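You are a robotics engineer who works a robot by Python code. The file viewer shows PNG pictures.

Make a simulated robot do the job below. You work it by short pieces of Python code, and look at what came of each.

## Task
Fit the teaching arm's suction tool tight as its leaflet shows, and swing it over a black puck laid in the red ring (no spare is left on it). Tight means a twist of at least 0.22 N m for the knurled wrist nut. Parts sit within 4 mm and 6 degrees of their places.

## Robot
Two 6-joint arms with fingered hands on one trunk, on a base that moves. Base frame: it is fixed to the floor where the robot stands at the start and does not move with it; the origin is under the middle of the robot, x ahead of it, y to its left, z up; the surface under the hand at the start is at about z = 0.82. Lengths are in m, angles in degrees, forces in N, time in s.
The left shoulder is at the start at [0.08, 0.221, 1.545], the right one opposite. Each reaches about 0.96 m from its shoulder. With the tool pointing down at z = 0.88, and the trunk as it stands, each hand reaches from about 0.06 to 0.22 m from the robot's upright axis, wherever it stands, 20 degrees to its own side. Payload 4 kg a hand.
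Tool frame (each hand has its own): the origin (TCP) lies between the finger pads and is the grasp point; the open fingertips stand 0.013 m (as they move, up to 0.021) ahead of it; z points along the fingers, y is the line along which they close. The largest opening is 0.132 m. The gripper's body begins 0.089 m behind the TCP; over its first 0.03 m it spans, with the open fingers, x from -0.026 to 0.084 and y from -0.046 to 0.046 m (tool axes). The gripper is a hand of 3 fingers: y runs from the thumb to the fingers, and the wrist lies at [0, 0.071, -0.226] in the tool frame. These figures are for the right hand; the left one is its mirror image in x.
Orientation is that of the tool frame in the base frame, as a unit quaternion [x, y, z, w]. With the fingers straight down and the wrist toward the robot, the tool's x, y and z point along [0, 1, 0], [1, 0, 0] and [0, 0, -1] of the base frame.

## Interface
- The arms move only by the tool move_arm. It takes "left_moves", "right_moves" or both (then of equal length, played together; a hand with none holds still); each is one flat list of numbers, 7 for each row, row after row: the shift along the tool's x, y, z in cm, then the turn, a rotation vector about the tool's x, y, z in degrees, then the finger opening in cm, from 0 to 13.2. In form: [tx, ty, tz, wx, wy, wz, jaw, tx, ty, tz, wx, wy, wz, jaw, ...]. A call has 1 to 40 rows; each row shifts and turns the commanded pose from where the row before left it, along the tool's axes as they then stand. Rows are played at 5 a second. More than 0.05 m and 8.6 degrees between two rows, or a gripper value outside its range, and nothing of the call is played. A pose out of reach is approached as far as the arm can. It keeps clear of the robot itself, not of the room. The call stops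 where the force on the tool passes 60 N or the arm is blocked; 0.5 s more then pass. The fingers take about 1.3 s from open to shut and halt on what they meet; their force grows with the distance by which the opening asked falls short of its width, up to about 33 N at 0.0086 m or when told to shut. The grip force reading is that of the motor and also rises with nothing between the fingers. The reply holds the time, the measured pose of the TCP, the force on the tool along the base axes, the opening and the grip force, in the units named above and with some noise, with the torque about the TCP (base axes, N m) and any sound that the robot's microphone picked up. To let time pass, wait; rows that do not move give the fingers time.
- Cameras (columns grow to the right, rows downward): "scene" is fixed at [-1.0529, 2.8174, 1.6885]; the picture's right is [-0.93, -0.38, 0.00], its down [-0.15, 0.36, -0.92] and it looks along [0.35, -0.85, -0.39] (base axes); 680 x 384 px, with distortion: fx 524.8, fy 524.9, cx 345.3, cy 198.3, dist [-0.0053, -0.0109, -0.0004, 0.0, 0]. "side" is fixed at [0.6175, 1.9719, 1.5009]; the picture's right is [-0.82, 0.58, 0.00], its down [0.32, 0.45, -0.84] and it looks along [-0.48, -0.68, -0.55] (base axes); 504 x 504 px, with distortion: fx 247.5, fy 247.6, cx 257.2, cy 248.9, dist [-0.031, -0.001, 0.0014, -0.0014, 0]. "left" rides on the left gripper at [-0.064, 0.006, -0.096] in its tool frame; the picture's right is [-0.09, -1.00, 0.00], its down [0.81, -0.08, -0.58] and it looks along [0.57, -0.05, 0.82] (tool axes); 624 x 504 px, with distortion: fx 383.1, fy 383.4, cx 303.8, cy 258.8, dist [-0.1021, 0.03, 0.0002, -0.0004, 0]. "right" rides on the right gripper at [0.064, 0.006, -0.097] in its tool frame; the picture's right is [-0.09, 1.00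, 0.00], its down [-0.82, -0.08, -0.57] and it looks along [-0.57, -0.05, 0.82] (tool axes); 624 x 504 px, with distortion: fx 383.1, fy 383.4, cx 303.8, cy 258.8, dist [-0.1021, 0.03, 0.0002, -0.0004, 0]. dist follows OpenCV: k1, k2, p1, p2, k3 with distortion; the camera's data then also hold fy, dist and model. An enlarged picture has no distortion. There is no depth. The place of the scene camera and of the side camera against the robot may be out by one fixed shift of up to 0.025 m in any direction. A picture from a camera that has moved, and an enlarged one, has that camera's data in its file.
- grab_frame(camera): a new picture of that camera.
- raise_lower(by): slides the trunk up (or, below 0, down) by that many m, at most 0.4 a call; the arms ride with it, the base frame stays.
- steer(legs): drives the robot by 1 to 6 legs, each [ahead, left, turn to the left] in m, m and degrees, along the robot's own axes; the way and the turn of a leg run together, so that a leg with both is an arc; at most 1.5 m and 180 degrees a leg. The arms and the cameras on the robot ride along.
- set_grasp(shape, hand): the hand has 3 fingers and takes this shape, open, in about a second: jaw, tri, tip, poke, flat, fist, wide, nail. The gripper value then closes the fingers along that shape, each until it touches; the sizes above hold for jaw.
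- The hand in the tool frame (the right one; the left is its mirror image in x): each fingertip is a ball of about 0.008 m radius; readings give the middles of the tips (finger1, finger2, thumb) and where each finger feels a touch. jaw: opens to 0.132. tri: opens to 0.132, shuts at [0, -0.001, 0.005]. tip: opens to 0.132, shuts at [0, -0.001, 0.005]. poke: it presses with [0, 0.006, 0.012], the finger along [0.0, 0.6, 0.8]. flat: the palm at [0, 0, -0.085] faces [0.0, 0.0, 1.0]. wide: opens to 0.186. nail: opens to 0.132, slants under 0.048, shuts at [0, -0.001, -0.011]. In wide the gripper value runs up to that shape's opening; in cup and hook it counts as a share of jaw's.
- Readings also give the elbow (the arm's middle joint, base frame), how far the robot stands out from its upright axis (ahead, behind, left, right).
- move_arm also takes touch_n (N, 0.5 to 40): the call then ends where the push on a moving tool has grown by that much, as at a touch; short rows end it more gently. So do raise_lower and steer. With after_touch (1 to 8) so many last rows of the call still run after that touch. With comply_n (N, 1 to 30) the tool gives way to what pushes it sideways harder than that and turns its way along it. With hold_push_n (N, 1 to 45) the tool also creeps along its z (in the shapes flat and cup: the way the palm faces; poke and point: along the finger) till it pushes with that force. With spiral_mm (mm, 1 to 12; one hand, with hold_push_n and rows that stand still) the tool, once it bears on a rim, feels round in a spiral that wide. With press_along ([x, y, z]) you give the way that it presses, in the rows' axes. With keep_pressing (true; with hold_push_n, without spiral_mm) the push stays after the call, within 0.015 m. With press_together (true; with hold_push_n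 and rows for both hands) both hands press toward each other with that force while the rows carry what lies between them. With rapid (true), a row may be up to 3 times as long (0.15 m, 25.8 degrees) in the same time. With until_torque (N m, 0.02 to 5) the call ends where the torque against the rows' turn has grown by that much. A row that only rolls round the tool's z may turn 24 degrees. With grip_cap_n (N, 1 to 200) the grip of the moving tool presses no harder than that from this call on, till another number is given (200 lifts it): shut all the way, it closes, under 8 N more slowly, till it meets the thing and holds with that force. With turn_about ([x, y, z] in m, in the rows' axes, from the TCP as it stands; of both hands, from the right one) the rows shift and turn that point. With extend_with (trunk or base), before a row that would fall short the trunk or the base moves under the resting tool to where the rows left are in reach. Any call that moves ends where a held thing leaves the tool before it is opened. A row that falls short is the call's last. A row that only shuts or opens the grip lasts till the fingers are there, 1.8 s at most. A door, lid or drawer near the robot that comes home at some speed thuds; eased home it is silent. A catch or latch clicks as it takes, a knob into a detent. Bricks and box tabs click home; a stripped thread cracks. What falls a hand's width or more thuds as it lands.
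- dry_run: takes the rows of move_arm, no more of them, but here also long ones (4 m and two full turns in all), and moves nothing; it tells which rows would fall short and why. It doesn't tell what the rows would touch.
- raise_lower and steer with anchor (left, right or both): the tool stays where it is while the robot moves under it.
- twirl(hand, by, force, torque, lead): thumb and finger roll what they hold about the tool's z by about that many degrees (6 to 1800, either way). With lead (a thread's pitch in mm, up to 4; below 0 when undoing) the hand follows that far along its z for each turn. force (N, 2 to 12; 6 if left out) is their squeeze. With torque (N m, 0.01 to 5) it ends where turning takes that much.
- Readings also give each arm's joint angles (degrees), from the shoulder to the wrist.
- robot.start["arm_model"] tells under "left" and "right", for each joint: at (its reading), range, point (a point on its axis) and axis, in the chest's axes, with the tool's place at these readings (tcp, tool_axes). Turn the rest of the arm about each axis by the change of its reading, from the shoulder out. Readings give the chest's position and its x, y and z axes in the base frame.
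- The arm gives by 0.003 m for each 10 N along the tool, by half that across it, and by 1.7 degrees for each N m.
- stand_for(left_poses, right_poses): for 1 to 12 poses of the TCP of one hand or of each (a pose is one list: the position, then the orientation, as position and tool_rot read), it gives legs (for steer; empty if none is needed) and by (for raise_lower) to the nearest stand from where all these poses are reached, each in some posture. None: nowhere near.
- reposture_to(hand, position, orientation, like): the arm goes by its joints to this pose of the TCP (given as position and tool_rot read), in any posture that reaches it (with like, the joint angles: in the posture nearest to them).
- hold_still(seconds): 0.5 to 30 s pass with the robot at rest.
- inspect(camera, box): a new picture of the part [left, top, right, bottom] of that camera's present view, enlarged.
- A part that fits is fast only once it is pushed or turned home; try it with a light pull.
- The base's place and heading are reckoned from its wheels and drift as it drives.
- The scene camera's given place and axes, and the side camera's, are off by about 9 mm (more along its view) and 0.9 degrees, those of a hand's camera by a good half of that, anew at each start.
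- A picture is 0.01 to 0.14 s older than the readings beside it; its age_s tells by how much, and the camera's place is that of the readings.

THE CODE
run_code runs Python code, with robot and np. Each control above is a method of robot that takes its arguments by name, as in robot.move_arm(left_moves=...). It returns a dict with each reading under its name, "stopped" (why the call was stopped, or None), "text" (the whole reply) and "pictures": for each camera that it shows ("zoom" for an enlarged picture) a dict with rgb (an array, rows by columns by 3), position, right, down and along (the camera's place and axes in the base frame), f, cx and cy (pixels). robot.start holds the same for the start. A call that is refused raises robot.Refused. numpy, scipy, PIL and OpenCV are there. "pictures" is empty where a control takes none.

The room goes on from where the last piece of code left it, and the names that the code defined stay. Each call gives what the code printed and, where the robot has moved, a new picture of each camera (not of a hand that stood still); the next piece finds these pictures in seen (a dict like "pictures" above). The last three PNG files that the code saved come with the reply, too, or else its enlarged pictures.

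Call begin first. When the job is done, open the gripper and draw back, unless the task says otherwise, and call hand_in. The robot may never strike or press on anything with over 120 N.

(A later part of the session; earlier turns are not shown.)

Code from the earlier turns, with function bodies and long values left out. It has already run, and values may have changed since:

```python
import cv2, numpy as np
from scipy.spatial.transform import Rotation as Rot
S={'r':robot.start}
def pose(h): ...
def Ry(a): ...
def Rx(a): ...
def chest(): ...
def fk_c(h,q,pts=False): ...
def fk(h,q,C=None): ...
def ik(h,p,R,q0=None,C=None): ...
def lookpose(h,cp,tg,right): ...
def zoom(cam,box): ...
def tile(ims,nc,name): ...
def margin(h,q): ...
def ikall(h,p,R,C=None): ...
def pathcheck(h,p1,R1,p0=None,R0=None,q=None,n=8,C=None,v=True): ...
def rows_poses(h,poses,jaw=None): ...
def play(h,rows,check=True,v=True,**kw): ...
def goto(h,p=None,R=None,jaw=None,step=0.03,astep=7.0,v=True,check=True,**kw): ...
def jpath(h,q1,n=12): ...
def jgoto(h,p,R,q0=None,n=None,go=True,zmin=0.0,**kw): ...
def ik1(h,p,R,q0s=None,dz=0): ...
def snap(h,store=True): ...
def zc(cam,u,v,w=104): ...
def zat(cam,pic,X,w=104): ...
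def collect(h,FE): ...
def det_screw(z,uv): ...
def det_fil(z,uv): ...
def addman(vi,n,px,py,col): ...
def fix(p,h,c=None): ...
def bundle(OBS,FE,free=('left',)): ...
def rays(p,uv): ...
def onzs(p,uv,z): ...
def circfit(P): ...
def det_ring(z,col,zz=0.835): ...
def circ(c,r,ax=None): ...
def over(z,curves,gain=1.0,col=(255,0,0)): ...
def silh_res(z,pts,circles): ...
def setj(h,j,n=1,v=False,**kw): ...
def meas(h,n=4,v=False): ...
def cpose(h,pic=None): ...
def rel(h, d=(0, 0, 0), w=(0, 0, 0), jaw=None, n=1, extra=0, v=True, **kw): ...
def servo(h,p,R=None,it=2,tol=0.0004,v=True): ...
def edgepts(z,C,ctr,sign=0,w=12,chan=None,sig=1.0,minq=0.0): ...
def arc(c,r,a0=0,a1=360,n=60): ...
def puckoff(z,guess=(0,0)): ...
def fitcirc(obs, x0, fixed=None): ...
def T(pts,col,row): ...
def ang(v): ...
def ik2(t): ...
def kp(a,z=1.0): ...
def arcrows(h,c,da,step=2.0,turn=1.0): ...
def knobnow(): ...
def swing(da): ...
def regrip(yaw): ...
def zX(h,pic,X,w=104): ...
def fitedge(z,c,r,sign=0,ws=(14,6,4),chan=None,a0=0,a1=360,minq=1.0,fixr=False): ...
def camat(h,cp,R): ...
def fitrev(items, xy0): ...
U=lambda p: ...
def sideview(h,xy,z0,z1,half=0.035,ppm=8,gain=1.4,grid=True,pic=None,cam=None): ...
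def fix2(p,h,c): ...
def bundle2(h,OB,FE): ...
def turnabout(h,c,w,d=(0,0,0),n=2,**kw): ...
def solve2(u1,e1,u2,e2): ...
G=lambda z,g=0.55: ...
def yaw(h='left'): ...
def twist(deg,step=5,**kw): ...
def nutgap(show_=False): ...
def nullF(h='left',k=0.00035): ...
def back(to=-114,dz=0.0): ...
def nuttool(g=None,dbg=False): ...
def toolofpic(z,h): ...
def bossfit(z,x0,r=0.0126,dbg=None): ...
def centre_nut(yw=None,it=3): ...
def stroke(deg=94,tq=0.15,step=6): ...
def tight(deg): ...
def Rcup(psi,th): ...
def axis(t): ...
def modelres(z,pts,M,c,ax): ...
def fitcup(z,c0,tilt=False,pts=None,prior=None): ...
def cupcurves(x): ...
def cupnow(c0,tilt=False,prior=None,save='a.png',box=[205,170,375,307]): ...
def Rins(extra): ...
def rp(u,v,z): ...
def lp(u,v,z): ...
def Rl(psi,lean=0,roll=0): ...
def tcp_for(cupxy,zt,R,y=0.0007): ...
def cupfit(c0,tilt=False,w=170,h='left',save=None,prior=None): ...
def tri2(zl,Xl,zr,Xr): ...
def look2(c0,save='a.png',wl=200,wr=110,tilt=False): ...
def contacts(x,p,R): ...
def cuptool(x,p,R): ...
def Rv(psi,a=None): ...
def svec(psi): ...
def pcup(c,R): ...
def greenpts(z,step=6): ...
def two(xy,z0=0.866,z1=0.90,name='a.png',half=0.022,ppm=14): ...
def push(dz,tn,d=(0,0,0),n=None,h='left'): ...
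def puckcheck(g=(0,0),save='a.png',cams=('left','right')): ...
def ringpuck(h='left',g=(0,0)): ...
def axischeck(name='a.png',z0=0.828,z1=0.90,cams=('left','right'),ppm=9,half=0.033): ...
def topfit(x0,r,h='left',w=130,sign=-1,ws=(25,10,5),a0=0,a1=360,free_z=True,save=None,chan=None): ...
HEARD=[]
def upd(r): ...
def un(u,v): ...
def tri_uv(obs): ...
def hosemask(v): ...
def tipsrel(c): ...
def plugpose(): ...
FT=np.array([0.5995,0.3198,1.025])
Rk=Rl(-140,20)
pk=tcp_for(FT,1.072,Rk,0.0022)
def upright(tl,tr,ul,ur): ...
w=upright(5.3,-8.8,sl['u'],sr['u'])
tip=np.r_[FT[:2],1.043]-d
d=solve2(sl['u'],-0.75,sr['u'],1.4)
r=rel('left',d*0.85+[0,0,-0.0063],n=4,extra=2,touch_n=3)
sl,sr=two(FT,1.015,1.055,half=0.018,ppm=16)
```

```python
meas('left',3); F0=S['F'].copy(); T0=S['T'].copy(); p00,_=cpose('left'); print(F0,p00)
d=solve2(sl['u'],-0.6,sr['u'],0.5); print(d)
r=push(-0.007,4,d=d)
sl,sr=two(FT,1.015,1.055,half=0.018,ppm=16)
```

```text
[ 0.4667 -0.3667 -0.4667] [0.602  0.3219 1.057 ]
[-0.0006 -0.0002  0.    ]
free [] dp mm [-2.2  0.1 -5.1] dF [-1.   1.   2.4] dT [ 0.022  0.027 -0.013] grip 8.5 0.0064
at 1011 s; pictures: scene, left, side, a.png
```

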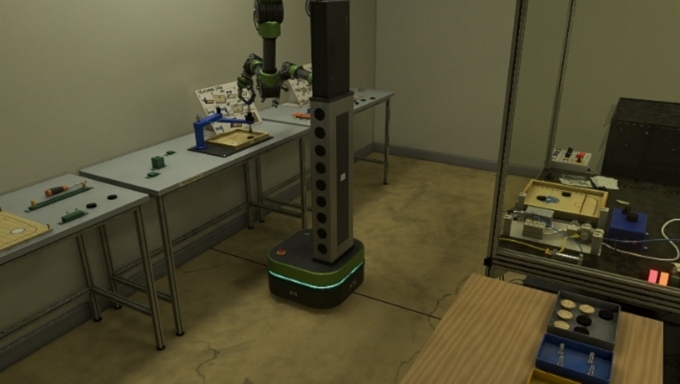

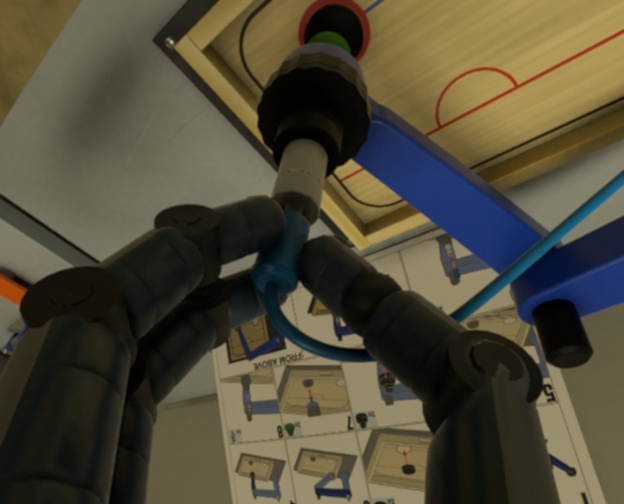

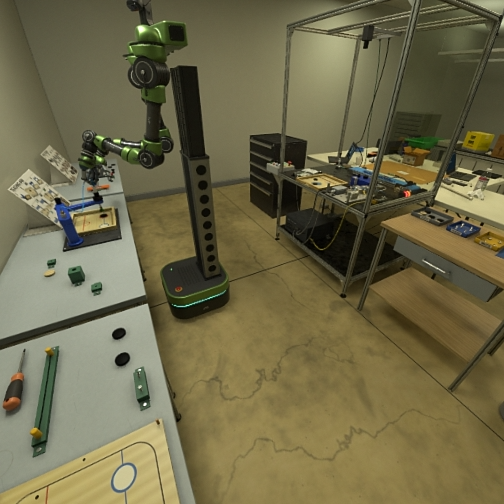

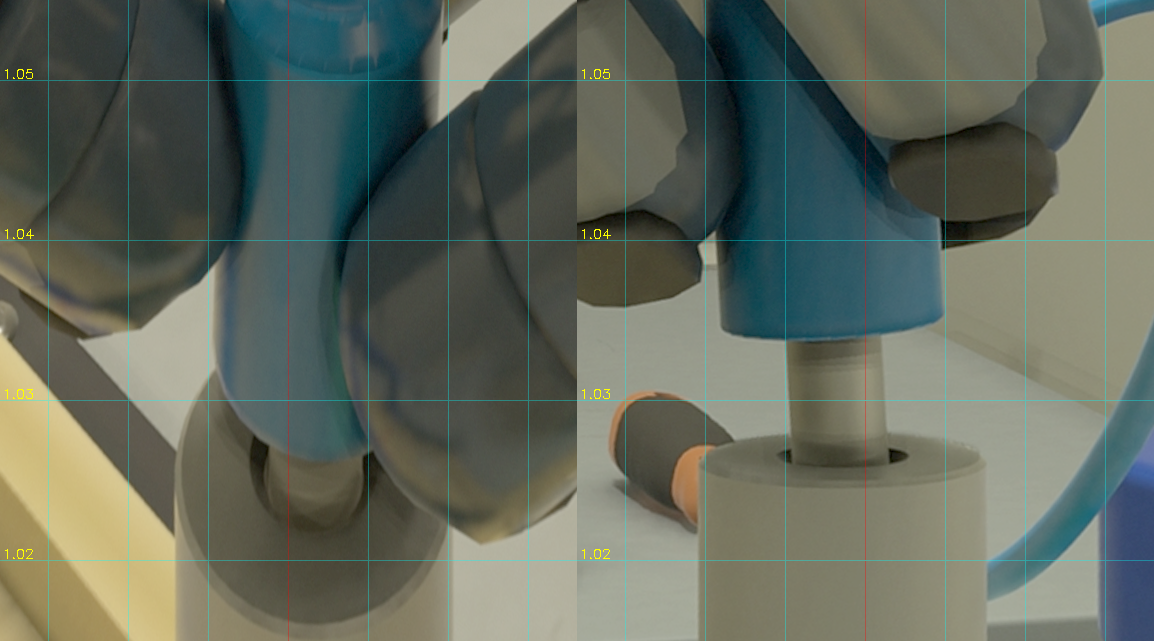

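```python
d=solve2(sl['u'],0.6,sr['u'],-1.1); print(d)
r=push(-0.0005,4,d=d,n=2)
sl,sr=two(FT,1.015,1.055,half=0.018,ppm=16)
```

```text
[ 0.001  -0.0004  0.    ]
free [] dp mm [-1.5  0.1 -6.3] dF [-1.1  1.5  2.9] dT [0.017 0.037 0.007] grip 12.0 0.0063
at 1013 s; pictures: scene, side, a.png
```

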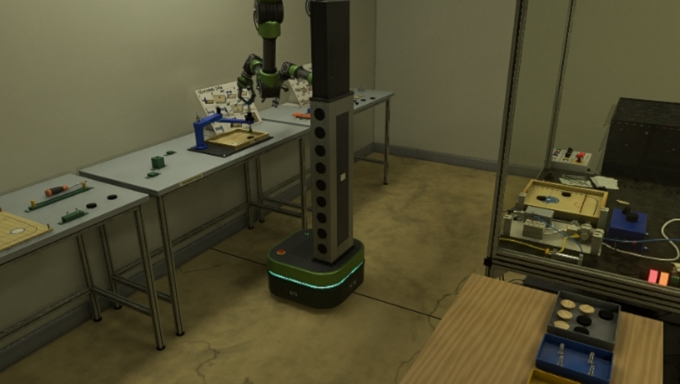

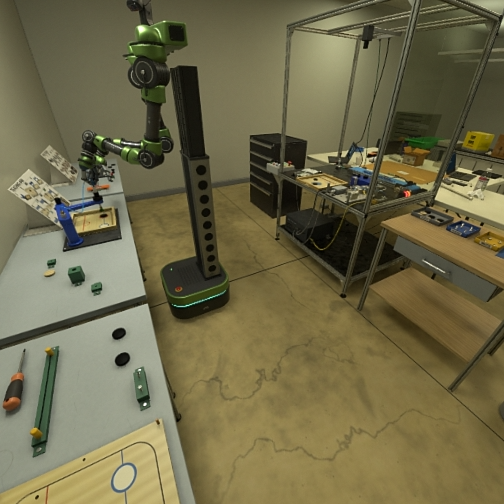

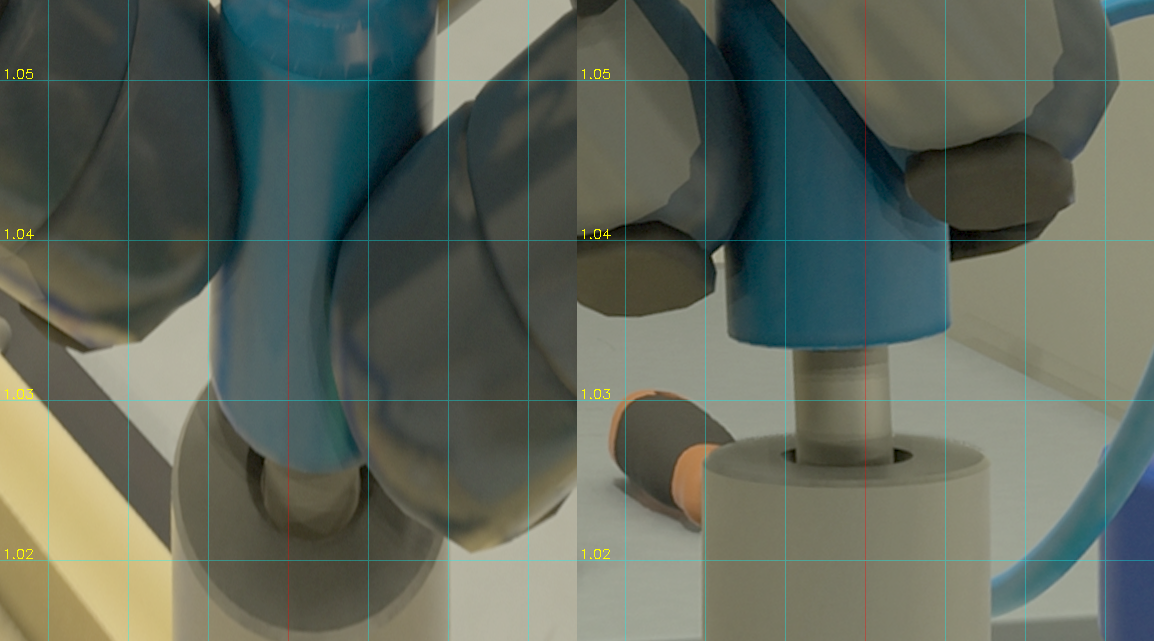

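```python
w=upright(2.0,-2.6,sl['u'],sr['u']); print(w)
r=turnabout('left',np.r_[FT[:2],1.040],w,(0,0,-0.001),n=2,touch_n=5)
meas('left',2); print((S['F']-F0).round(1),(S['T']-T0).round(3))
sl,sr=two(FT,1.015,1.055,half=0.018,ppm=16)
```

```text
[ 0.3007  2.6774 -0.    ]
left t 1014.0 pos [0.602, 0.3226, 1.05] rot [0.904, -0.412, 0.061, 0.095] F [0.3, 0.8, 2.3] T [0.0, 0.01, 0.03] open 0.0065 grip 12.4 J [-39.9, 9.3, 0.0, 100.5, -32.7, -96.3, -96.5] stopped None
[0.  0.9 4.5] [0.017 0.012 0.002]
at 1015 s; pictures: scene, side, a.png
```

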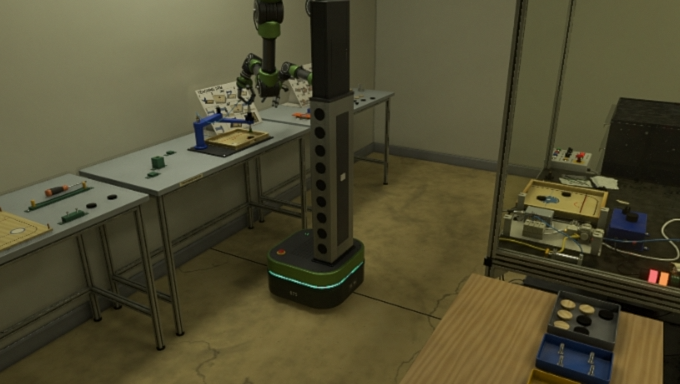

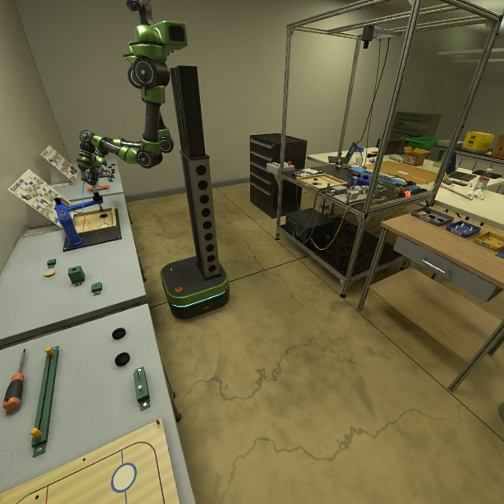

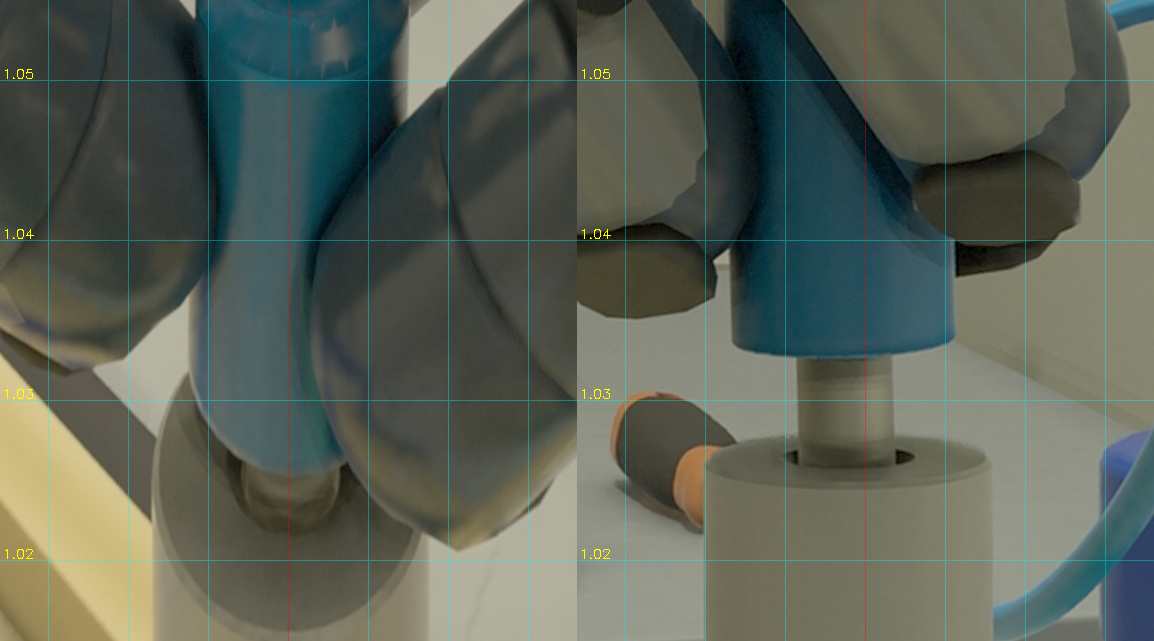

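```python
r=push(-0.0025,5,n=4)
sl,sr=two(FT,1.015,1.055,half=0.018,ppm=16)
```

```text
free [] dp mm [ -1.3  -0.1 -10.1] dF [-0.9  1.2  5.6] dT [ 0.012  0.012 -0.008] grip 12.2 0.0065
at 1017 s; pictures: scene, side, a.png
```

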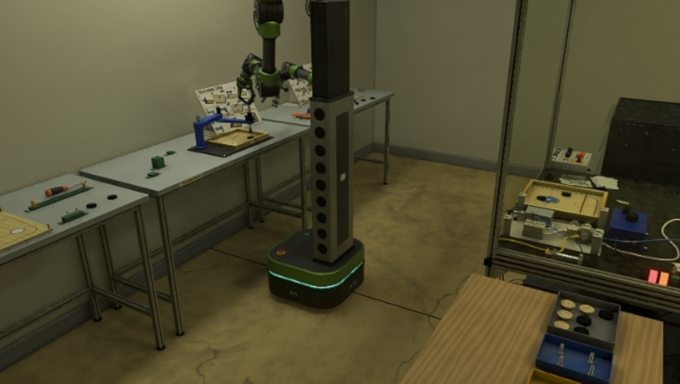

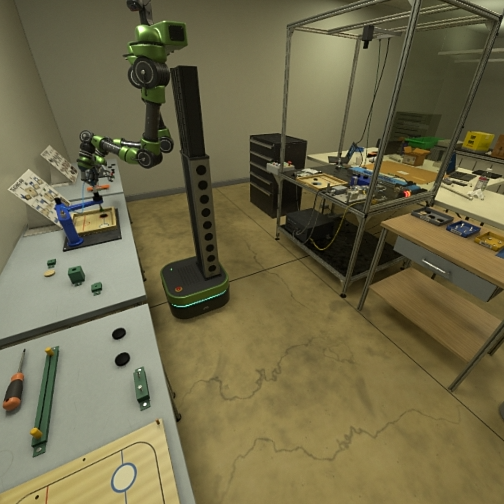

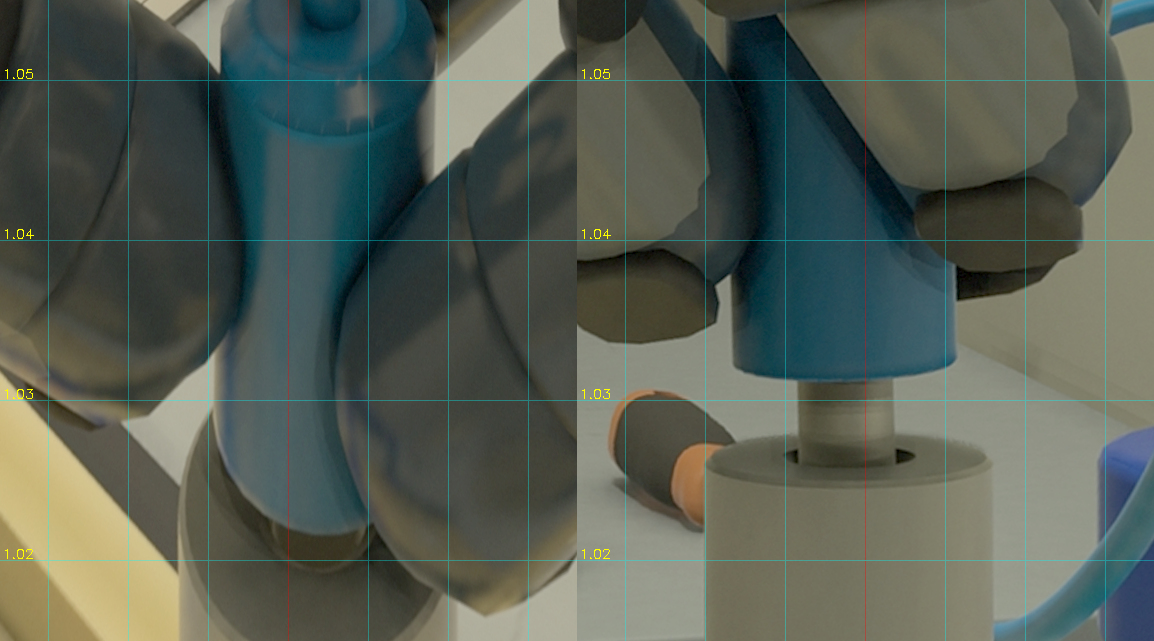

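```python
r=push(-0.0035,5,n=5)
sl,sr=two(FT,1.015,1.055,half=0.018,ppm=16)
```

```text
free [] dp mm [  0.6  -0.1 -12.1] dF [-0.3  1.4 10.3] dT [ 0.012  0.062 -0.013] grip 12.0 0.0065
at 1020 s; pictures: scene, side, a.png
```

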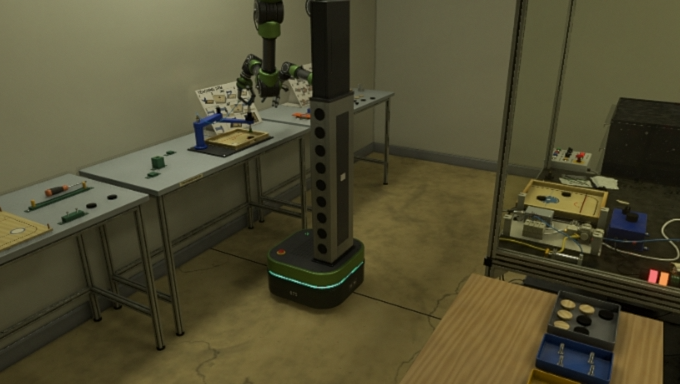

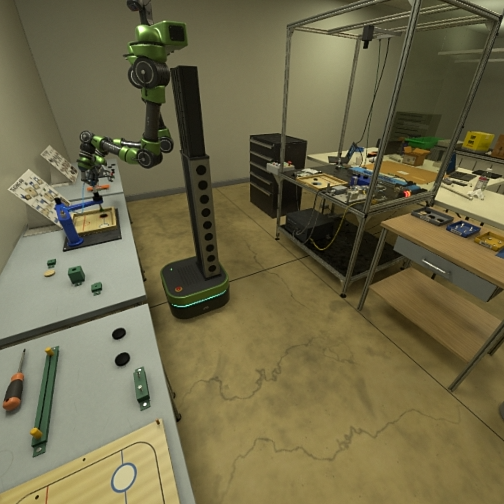

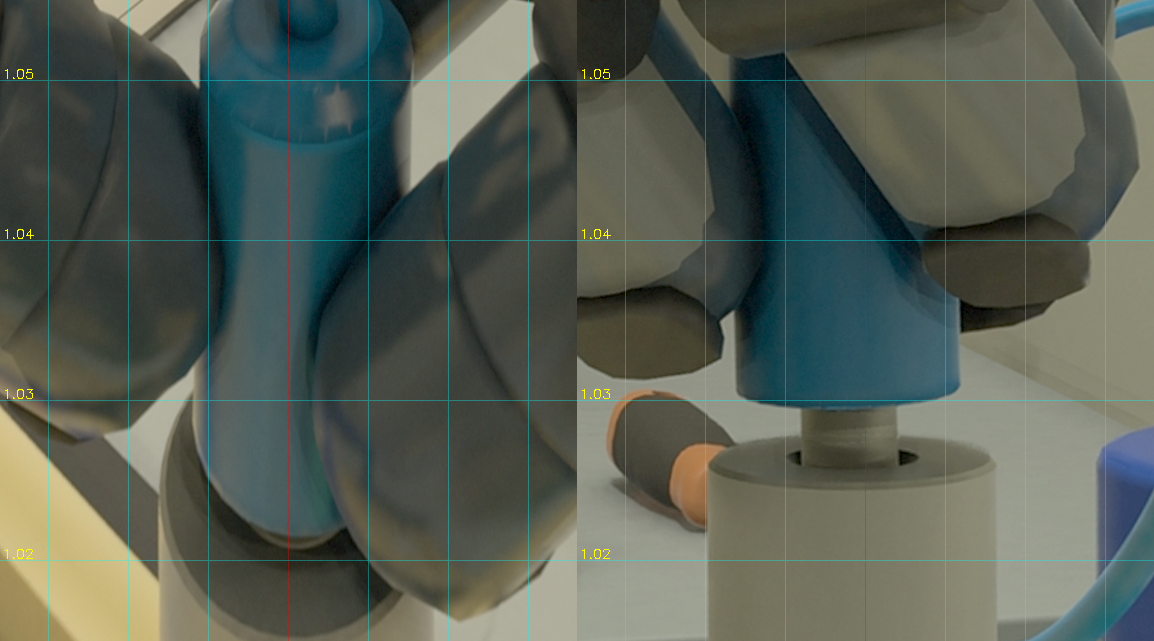

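```python
r=turnabout('left',np.r_[FT[:2],1.040],(0.3,2.5,0),(0,0,0),n=2,touch_n=6)
meas('left',4); print((S['F']-F0).round(1),(S['T']-T0).round(3))
r=setj('left',0.0,n=2,v=True,grip_cap_n=22)
meas('left',3); print((S['F']-F0).round(1),(S['T']-T0).round(3))
sl,sr=two(FT,1.015,1.055,half=0.018,ppm=16)
```

```text
left t 1020.5 pos [0.6026, 0.3232, 1.0446] rot [0.905, -0.411, 0.044, 0.102] F [0.3, 1.6, 8.4] T [0.01, 0.04, 0.02] open 0.0064 grip 11.8 J [-38.9, 10.4, 0.0, 98.7, -31.0, -96.9, -97.4] stopped None
[0.5 1.3 9. ] [ 0.002  0.029 -0.018]
left 0.0 open 0.0066 grip 21.8 [[-0.0111, 0.0114, 0.0046], [0.0119, 0.0052, 0.0032], [0.0006, -0.0071, 0.0011]] F [0.5, 0.8, 6.0] {'left_touch': [[-0.0085, 0.0081, 0.0047], [0.0051, 0.0072, 0.0012], [-0.0011, -0.0004, 0.0017]]} None
[0.1 1.1 6.9] [0.027 0.07  0.007]
at 1025 s; pictures: scene, side, a.png
```

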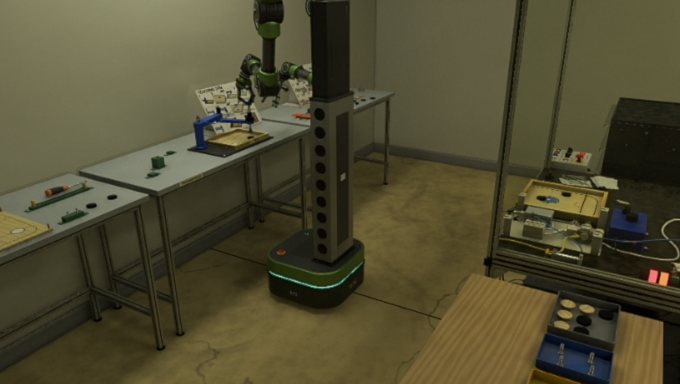

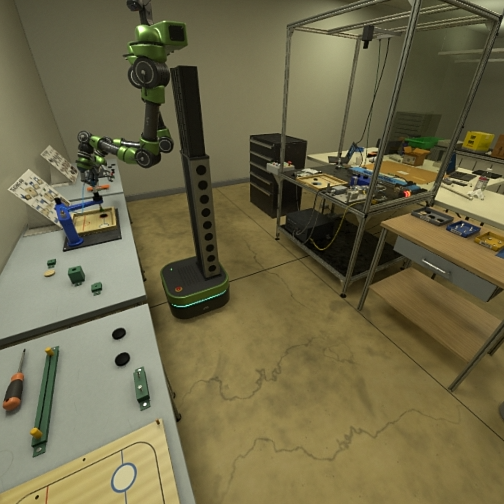

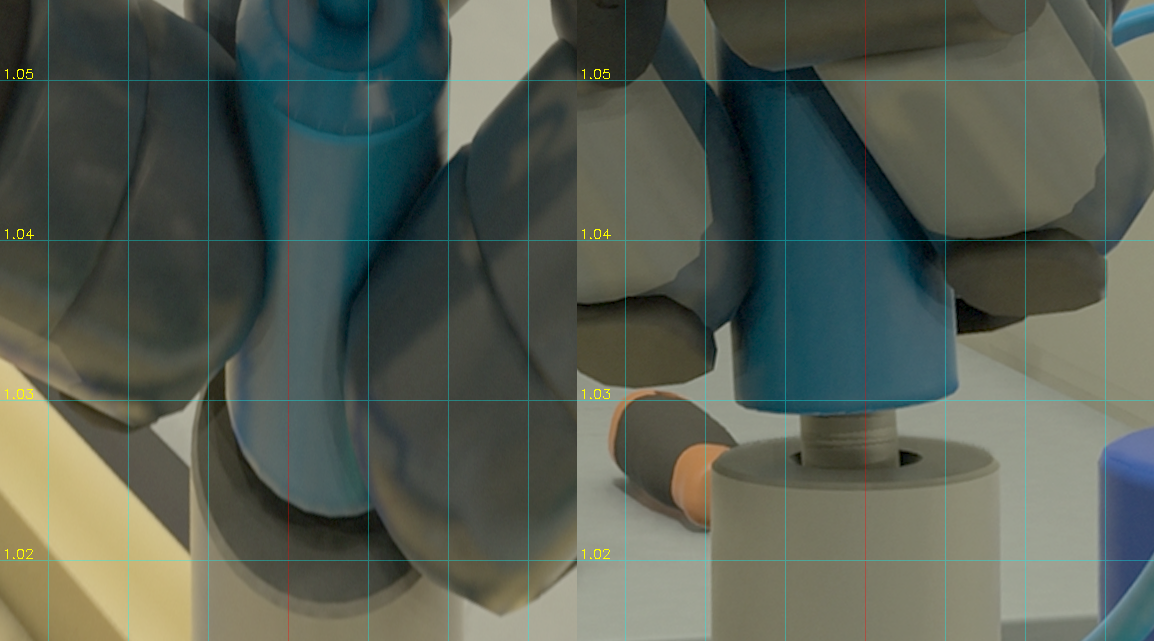

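```python
r=push(0.0018,9,n=2)
r=setj('left',1.3,v=True,grip_cap_n=8)
s1=sideview('right',FT[:2],1.015,1.075,half=0.025,ppm=12,gain=1.7)
p,R=pose('left'); Rt=Rl(-140); w=np.degrees(Rot.from_matrix(Rt@R.T).as_rotvec()); print(w)
nest=p+R@np.array([0,0.003,0.004])
r=turnabout('left',nest,w,(0,0,0.001),n=4,touch_n=3)
sl,sr=two(FT,1.015,1.075,half=0.025,ppm=12)
tile([s1['im'],sl['im'],sr['im']],3,'a.png')
```

```text
free [] dp mm [ -0.6  -0.5 -11.5] dF [0.1 0.9 2.3] dT [0.037 0.047 0.007] grip 21.8 0.006
left 1.3 open 0.0132 grip 0.2 [[-0.0122, 0.0147, 0.005], [0.012, 0.0161, 0.0054], [-0.0006, -0.0157, 0.0045]] F [-0.5, -0.6, 1.0] {} None
[12.7006 -0.4749 -1.1455]
left t 1030.0 pos [0.6026, 0.3228, 1.0454] rot [0.907, -0.421, -0.002, 0.001] F [-0.4, 0.4, 0.7] T [0.01, 0.01, -0.01] open 0.0126 grip 0.1 J [-43.4, 15.6, 0.0, 90.9, -41.0, -102.5, -100.8] stopped None
at 1030 s; pictures: scene, left, side, a.png
```

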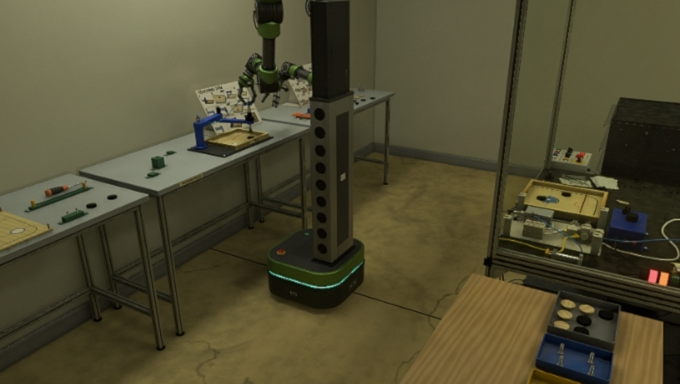

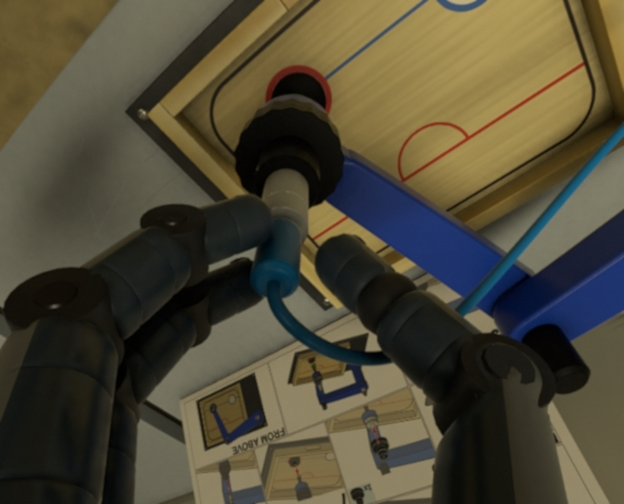

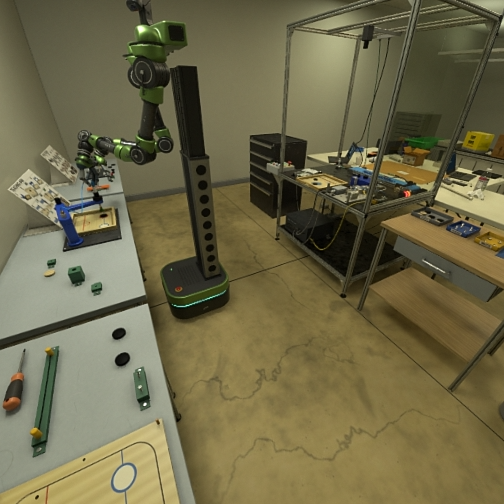

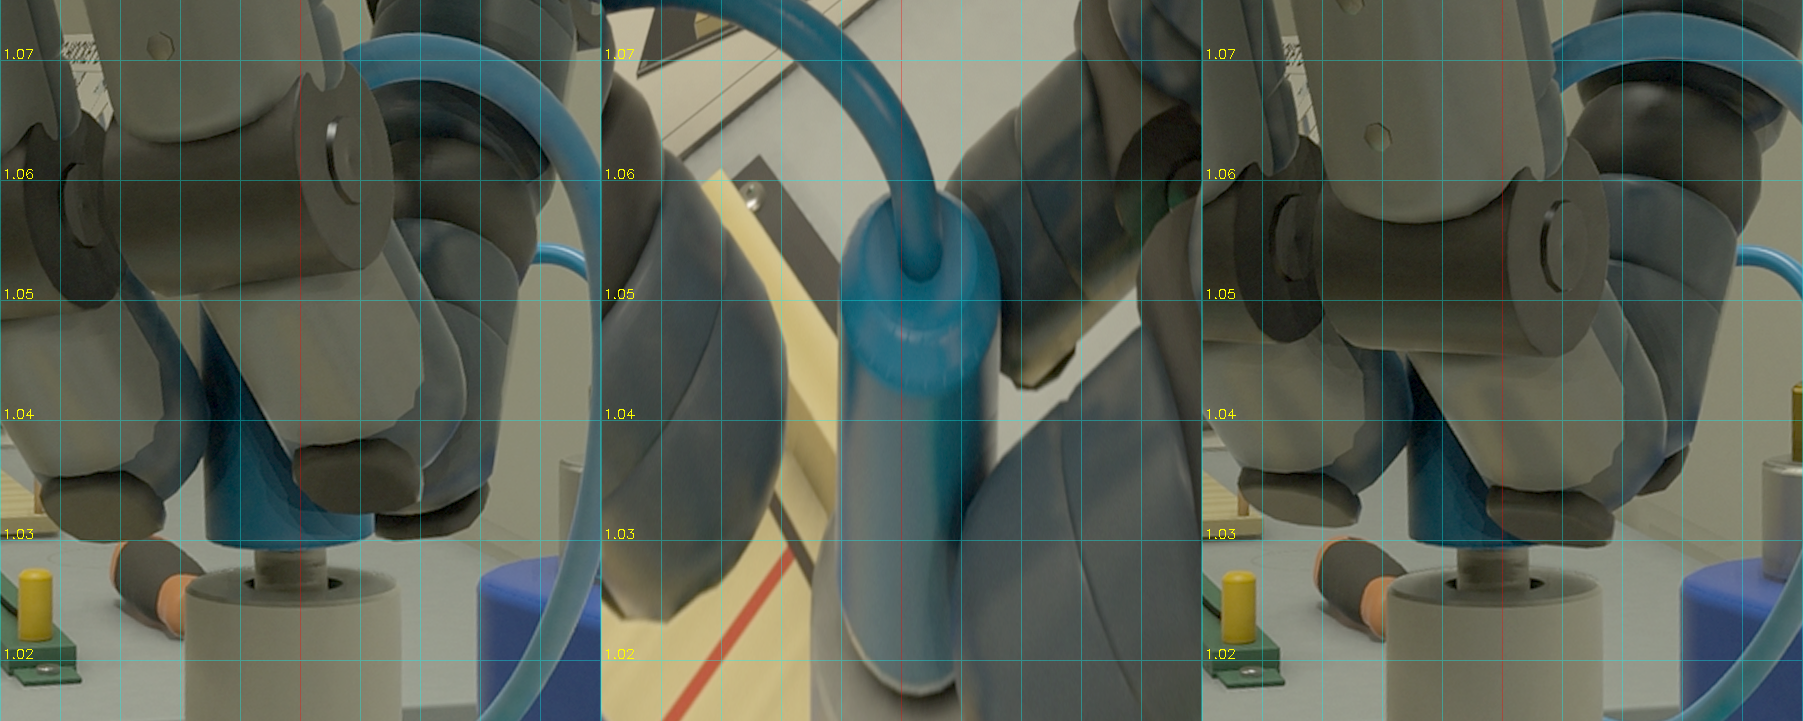

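```python
p,R=pose('left')
r=rel('left',0.0008*R[:,0]+np.array([0,0,0.003]),n=2,extra=2,touch_n=3)
meas('left',3); F0=S['F'].copy(); T0=S['T'].copy(); p00,_=cpose('left'); print(F0,T0)
r=setj('left',0.0,n=2,v=True,grip_cap_n=6)
r=setj('left',0.0,n=2,v=True,grip_cap_n=16)
meas('left',4); print((S['F']-F0).round(1),(S['T']-T0).round(3))
sl,sr=two(FT,1.015,1.055,half=0.018,ppm=16)
```

```text
left t 1031.0 pos [0.6024, 0.3204, 1.0475] rot [0.907, -0.421, -0.002, 0.002] F [-0.5, 0.4, 0.5] T [0.0, -0.02, -0.03] open 0.0126 grip 0.1 J [-43.4, 15.8, 0.0, 91.0, -41.0, -102.7, -101.0] stopped None
[-0.3333  0.8     0.0667] [ 0.01   -0.01    0.0033]
left 0.0 open 0.0032 grip 5.9 [[-0.0119, 0.0121, 0.0052], [0.0125, 0.0048, 0.0065], [0.0001, -0.0105, 0.004]] F [-0.3, -0.1, -0.1] {'left_touch': [[-0.006, 0.0087, 0.0048], [0.0052, 0.005, 0.0048], [-0.0012, -0.0036, 0.0034]]} None
left 0.0 open 0.0018 grip 11.5 [[-0.0119, 0.0121, 0.0052], [0.0123, 0.0015, 0.0045], [0.0, -0.0076, 0.0023]] F [1.1, 0.2, -0.4] {'left_touch': [[-0.0065, 0.0094, 0.0045], [0.0047, 0.0019, 0.0017], [0.0, -0.0019, 0.0031]]} None
[ 0.9 -0.2 -0.4] [0.02  0.038 0.007]
at 1037 s; pictures: scene, left, side, a.png
```

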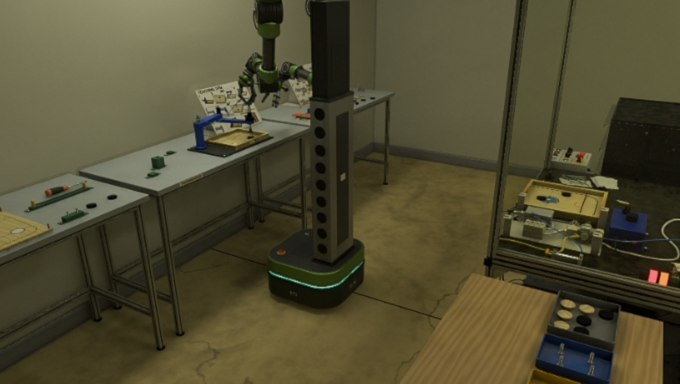

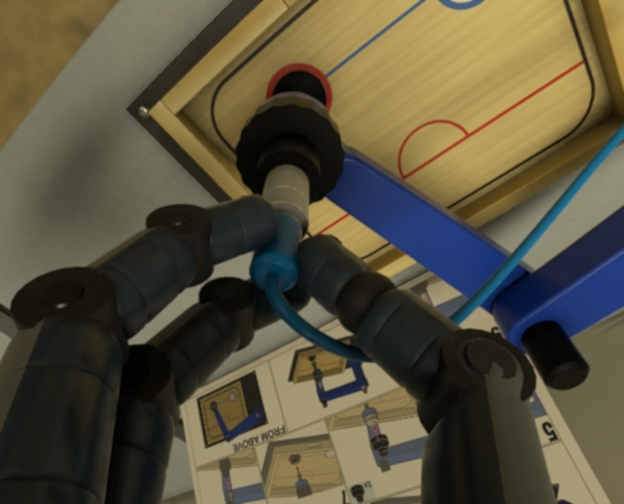

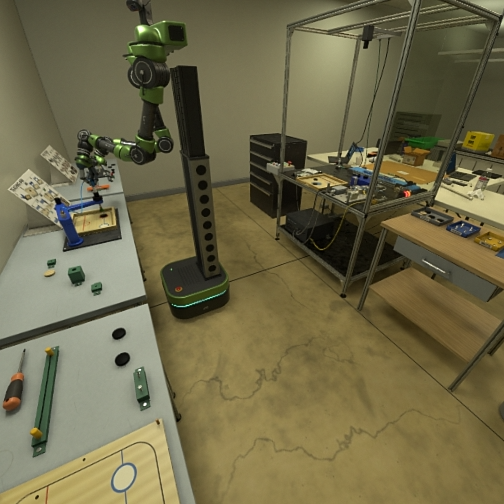

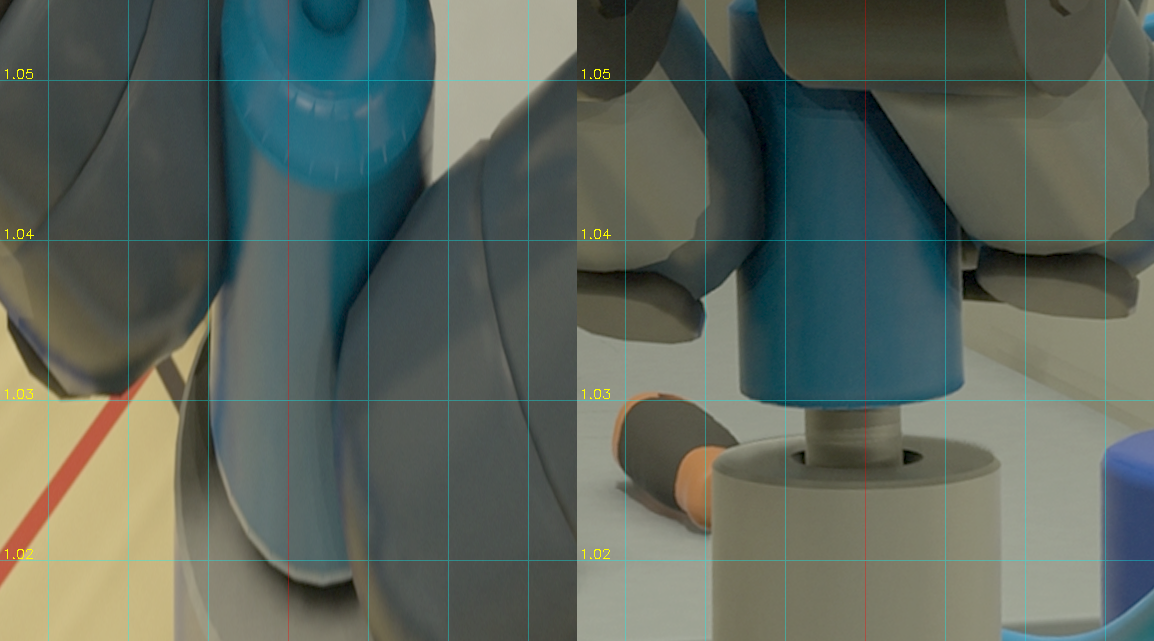

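```python
r=setj('left',1.3,v=True,grip_cap_n=6)
p,R=pose('left')
r=rel('left',-0.0018*R[:,0],n=2,extra=2,touch_n=3)
meas('left',3); F0=S['F'].copy(); T0=S['T'].copy(); p00,_=cpose('left'); print(F0,T0)
r=setj('left',0.3,n=2,v=True,grip_cap_n=6)
meas('left',3); print((S['F']-F0).round(1),(S['T']-T0).round(3),S['tips'])
sl,sr=two(FT,1.015,1.055,half=0.018,ppm=16)
```

```text
left 1.3 open 0.0138 grip 0.1 [[-0.0112, 0.0138, 0.0041], [0.0121, 0.0146, 0.0049], [0.0004, -0.016, 0.0037]] F [-1.3, -0.7, -0.1] {} None
left t 1039.1 pos [0.6035, 0.3224, 1.0478] rot [0.907, -0.421, -0.002, 0.002] F [0.2, 0.1, -0.6] T [0.0, 0.02, 0.0] open 0.0137 grip 0.1 J [-43.4, 15.6, 0.0, 91.3, -41.0, -102.7, -101.1] stopped None
[-0.5     0.6333 -0.0667] [ 0.0067  0.0033 -0.0067]
left 0.3 open 0.0055 grip 5.7 [[-0.0121, 0.0103, 0.0049], [0.0133, 0.0112, 0.0051], [0.0002, -0.0112, 0.0039]] F [-0.9, -0.2, 0.4] {'left_touch': [[-0.0058, 0.0067, 0.0045], [0.0057, 0.0074, 0.0052], [0.0003, -0.0034, 0.0025]]} None
[ 0.2 -1.   0.1] [-0.013  0.023  0.003] [[-0.0121  0.0103  0.0049]
 [ 0.0122  0.0098  0.0053]
 [ 0.0002 -0.0112  0.0039]]
at 1043 s; pictures: scene, side, a.png
```

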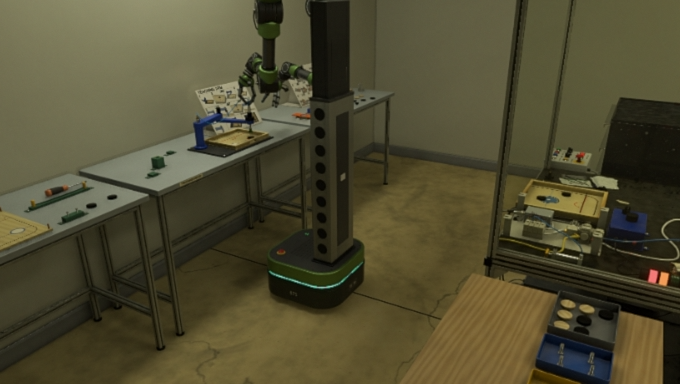

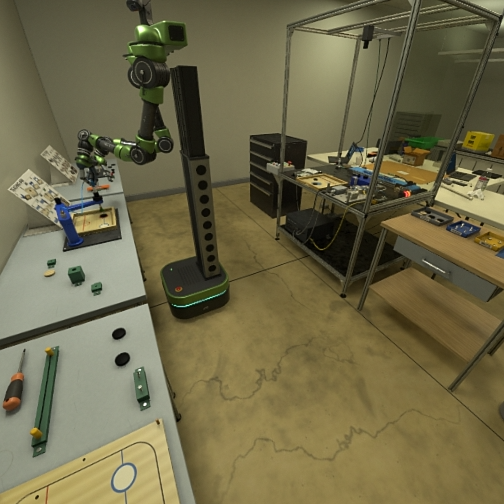

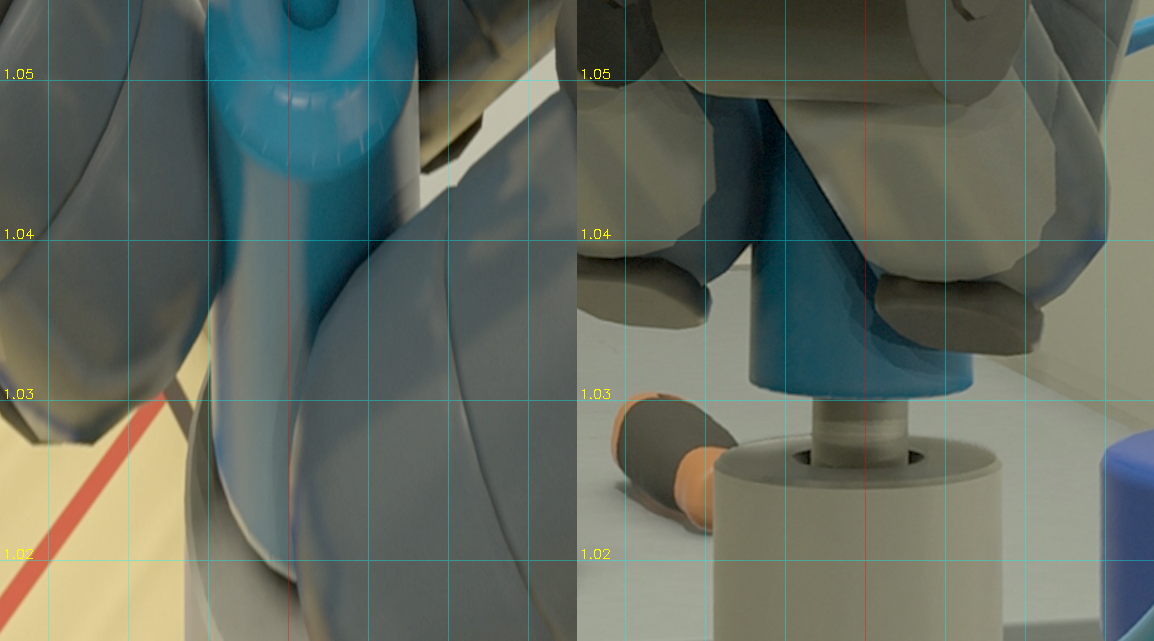

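```python
r=setj('left',0.0,n=2,v=True,grip_cap_n=14)
r=push(-0.0045,8,n=6)
sl,sr=two(FT,1.015,1.055,half=0.018,ppm=16)
```

```text
left 0.0 open 0.0047 grip 14.1 [[-0.0119, 0.0079, 0.0051], [0.0129, 0.0095, 0.0046], [-0.0002, -0.0102, 0.0028]] F [-0.2, -0.2, -0.2] {'left_touch': [[-0.0057, 0.0067, 0.0056], [0.0069, 0.0063, 0.0051], [0.0007, -0.0028, 0.0029]]} None
free [] dp mm [ 0.6  0.7 -2.3] dF [-0.4 -0.7  5.5] dT [-0.042  0.022  0.017] grip 13.9 0.0054
at 1047 s; pictures: scene, side, a.png
```

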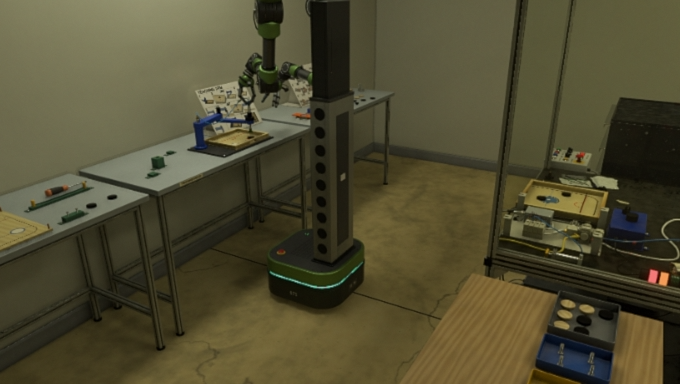

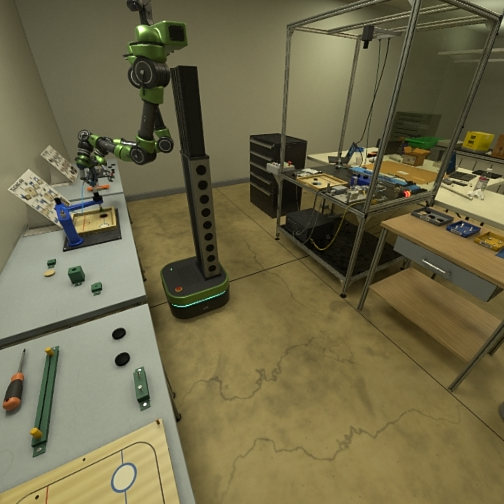

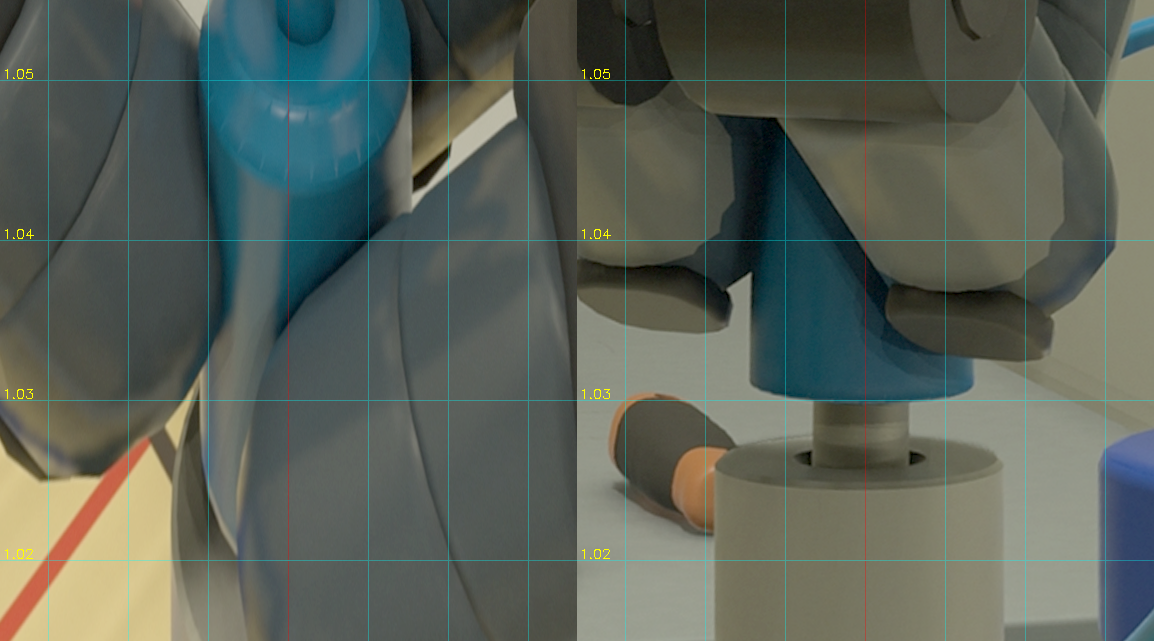

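```python
r=setj('left',0.0,n=2,v=True,grip_cap_n=22)
ims=[]
for k in range(2):
    r=push(-0.003,7,n=4)
    s1=sideview('right',FT[:2],1.015,1.055,half=0.018,ppm=16,gain=1.7); ims.append(s1['im'])
    if any('snap' in h_[1] and h_[0]>1000 for h_ in HEARD): break
tile(ims,2,'a.png')
```

```text
left 0.0 open 0.006 grip 22.2 [[-0.0123, 0.0072, 0.0047], [0.0129, 0.0095, 0.0046], [0.0003, -0.0076, 0.003]] F [-0.4, -0.2, 4.0] {'left_touch': [[-0.0067, 0.006, 0.0035], [0.0065, 0.0063, 0.0044], [-0.0001, -0.0022, 0.0017]]} None
free [] dp mm [ 0.5  1.3 -2.4] dF [ 0.1 -1.2 10.2] dT [-0.047  0.062  0.002] grip 22.3 0.0061
>> 1050.6 heard: snap
free ['heard: snap'] dp mm [ 1.2 -0.3 -5.3] dF [-0.6 -1.2  7.9] dT [-0.057  0.072  0.012] grip 22.5 0.0061
at 1052 s; pictures: scene, left, side, a.png
```

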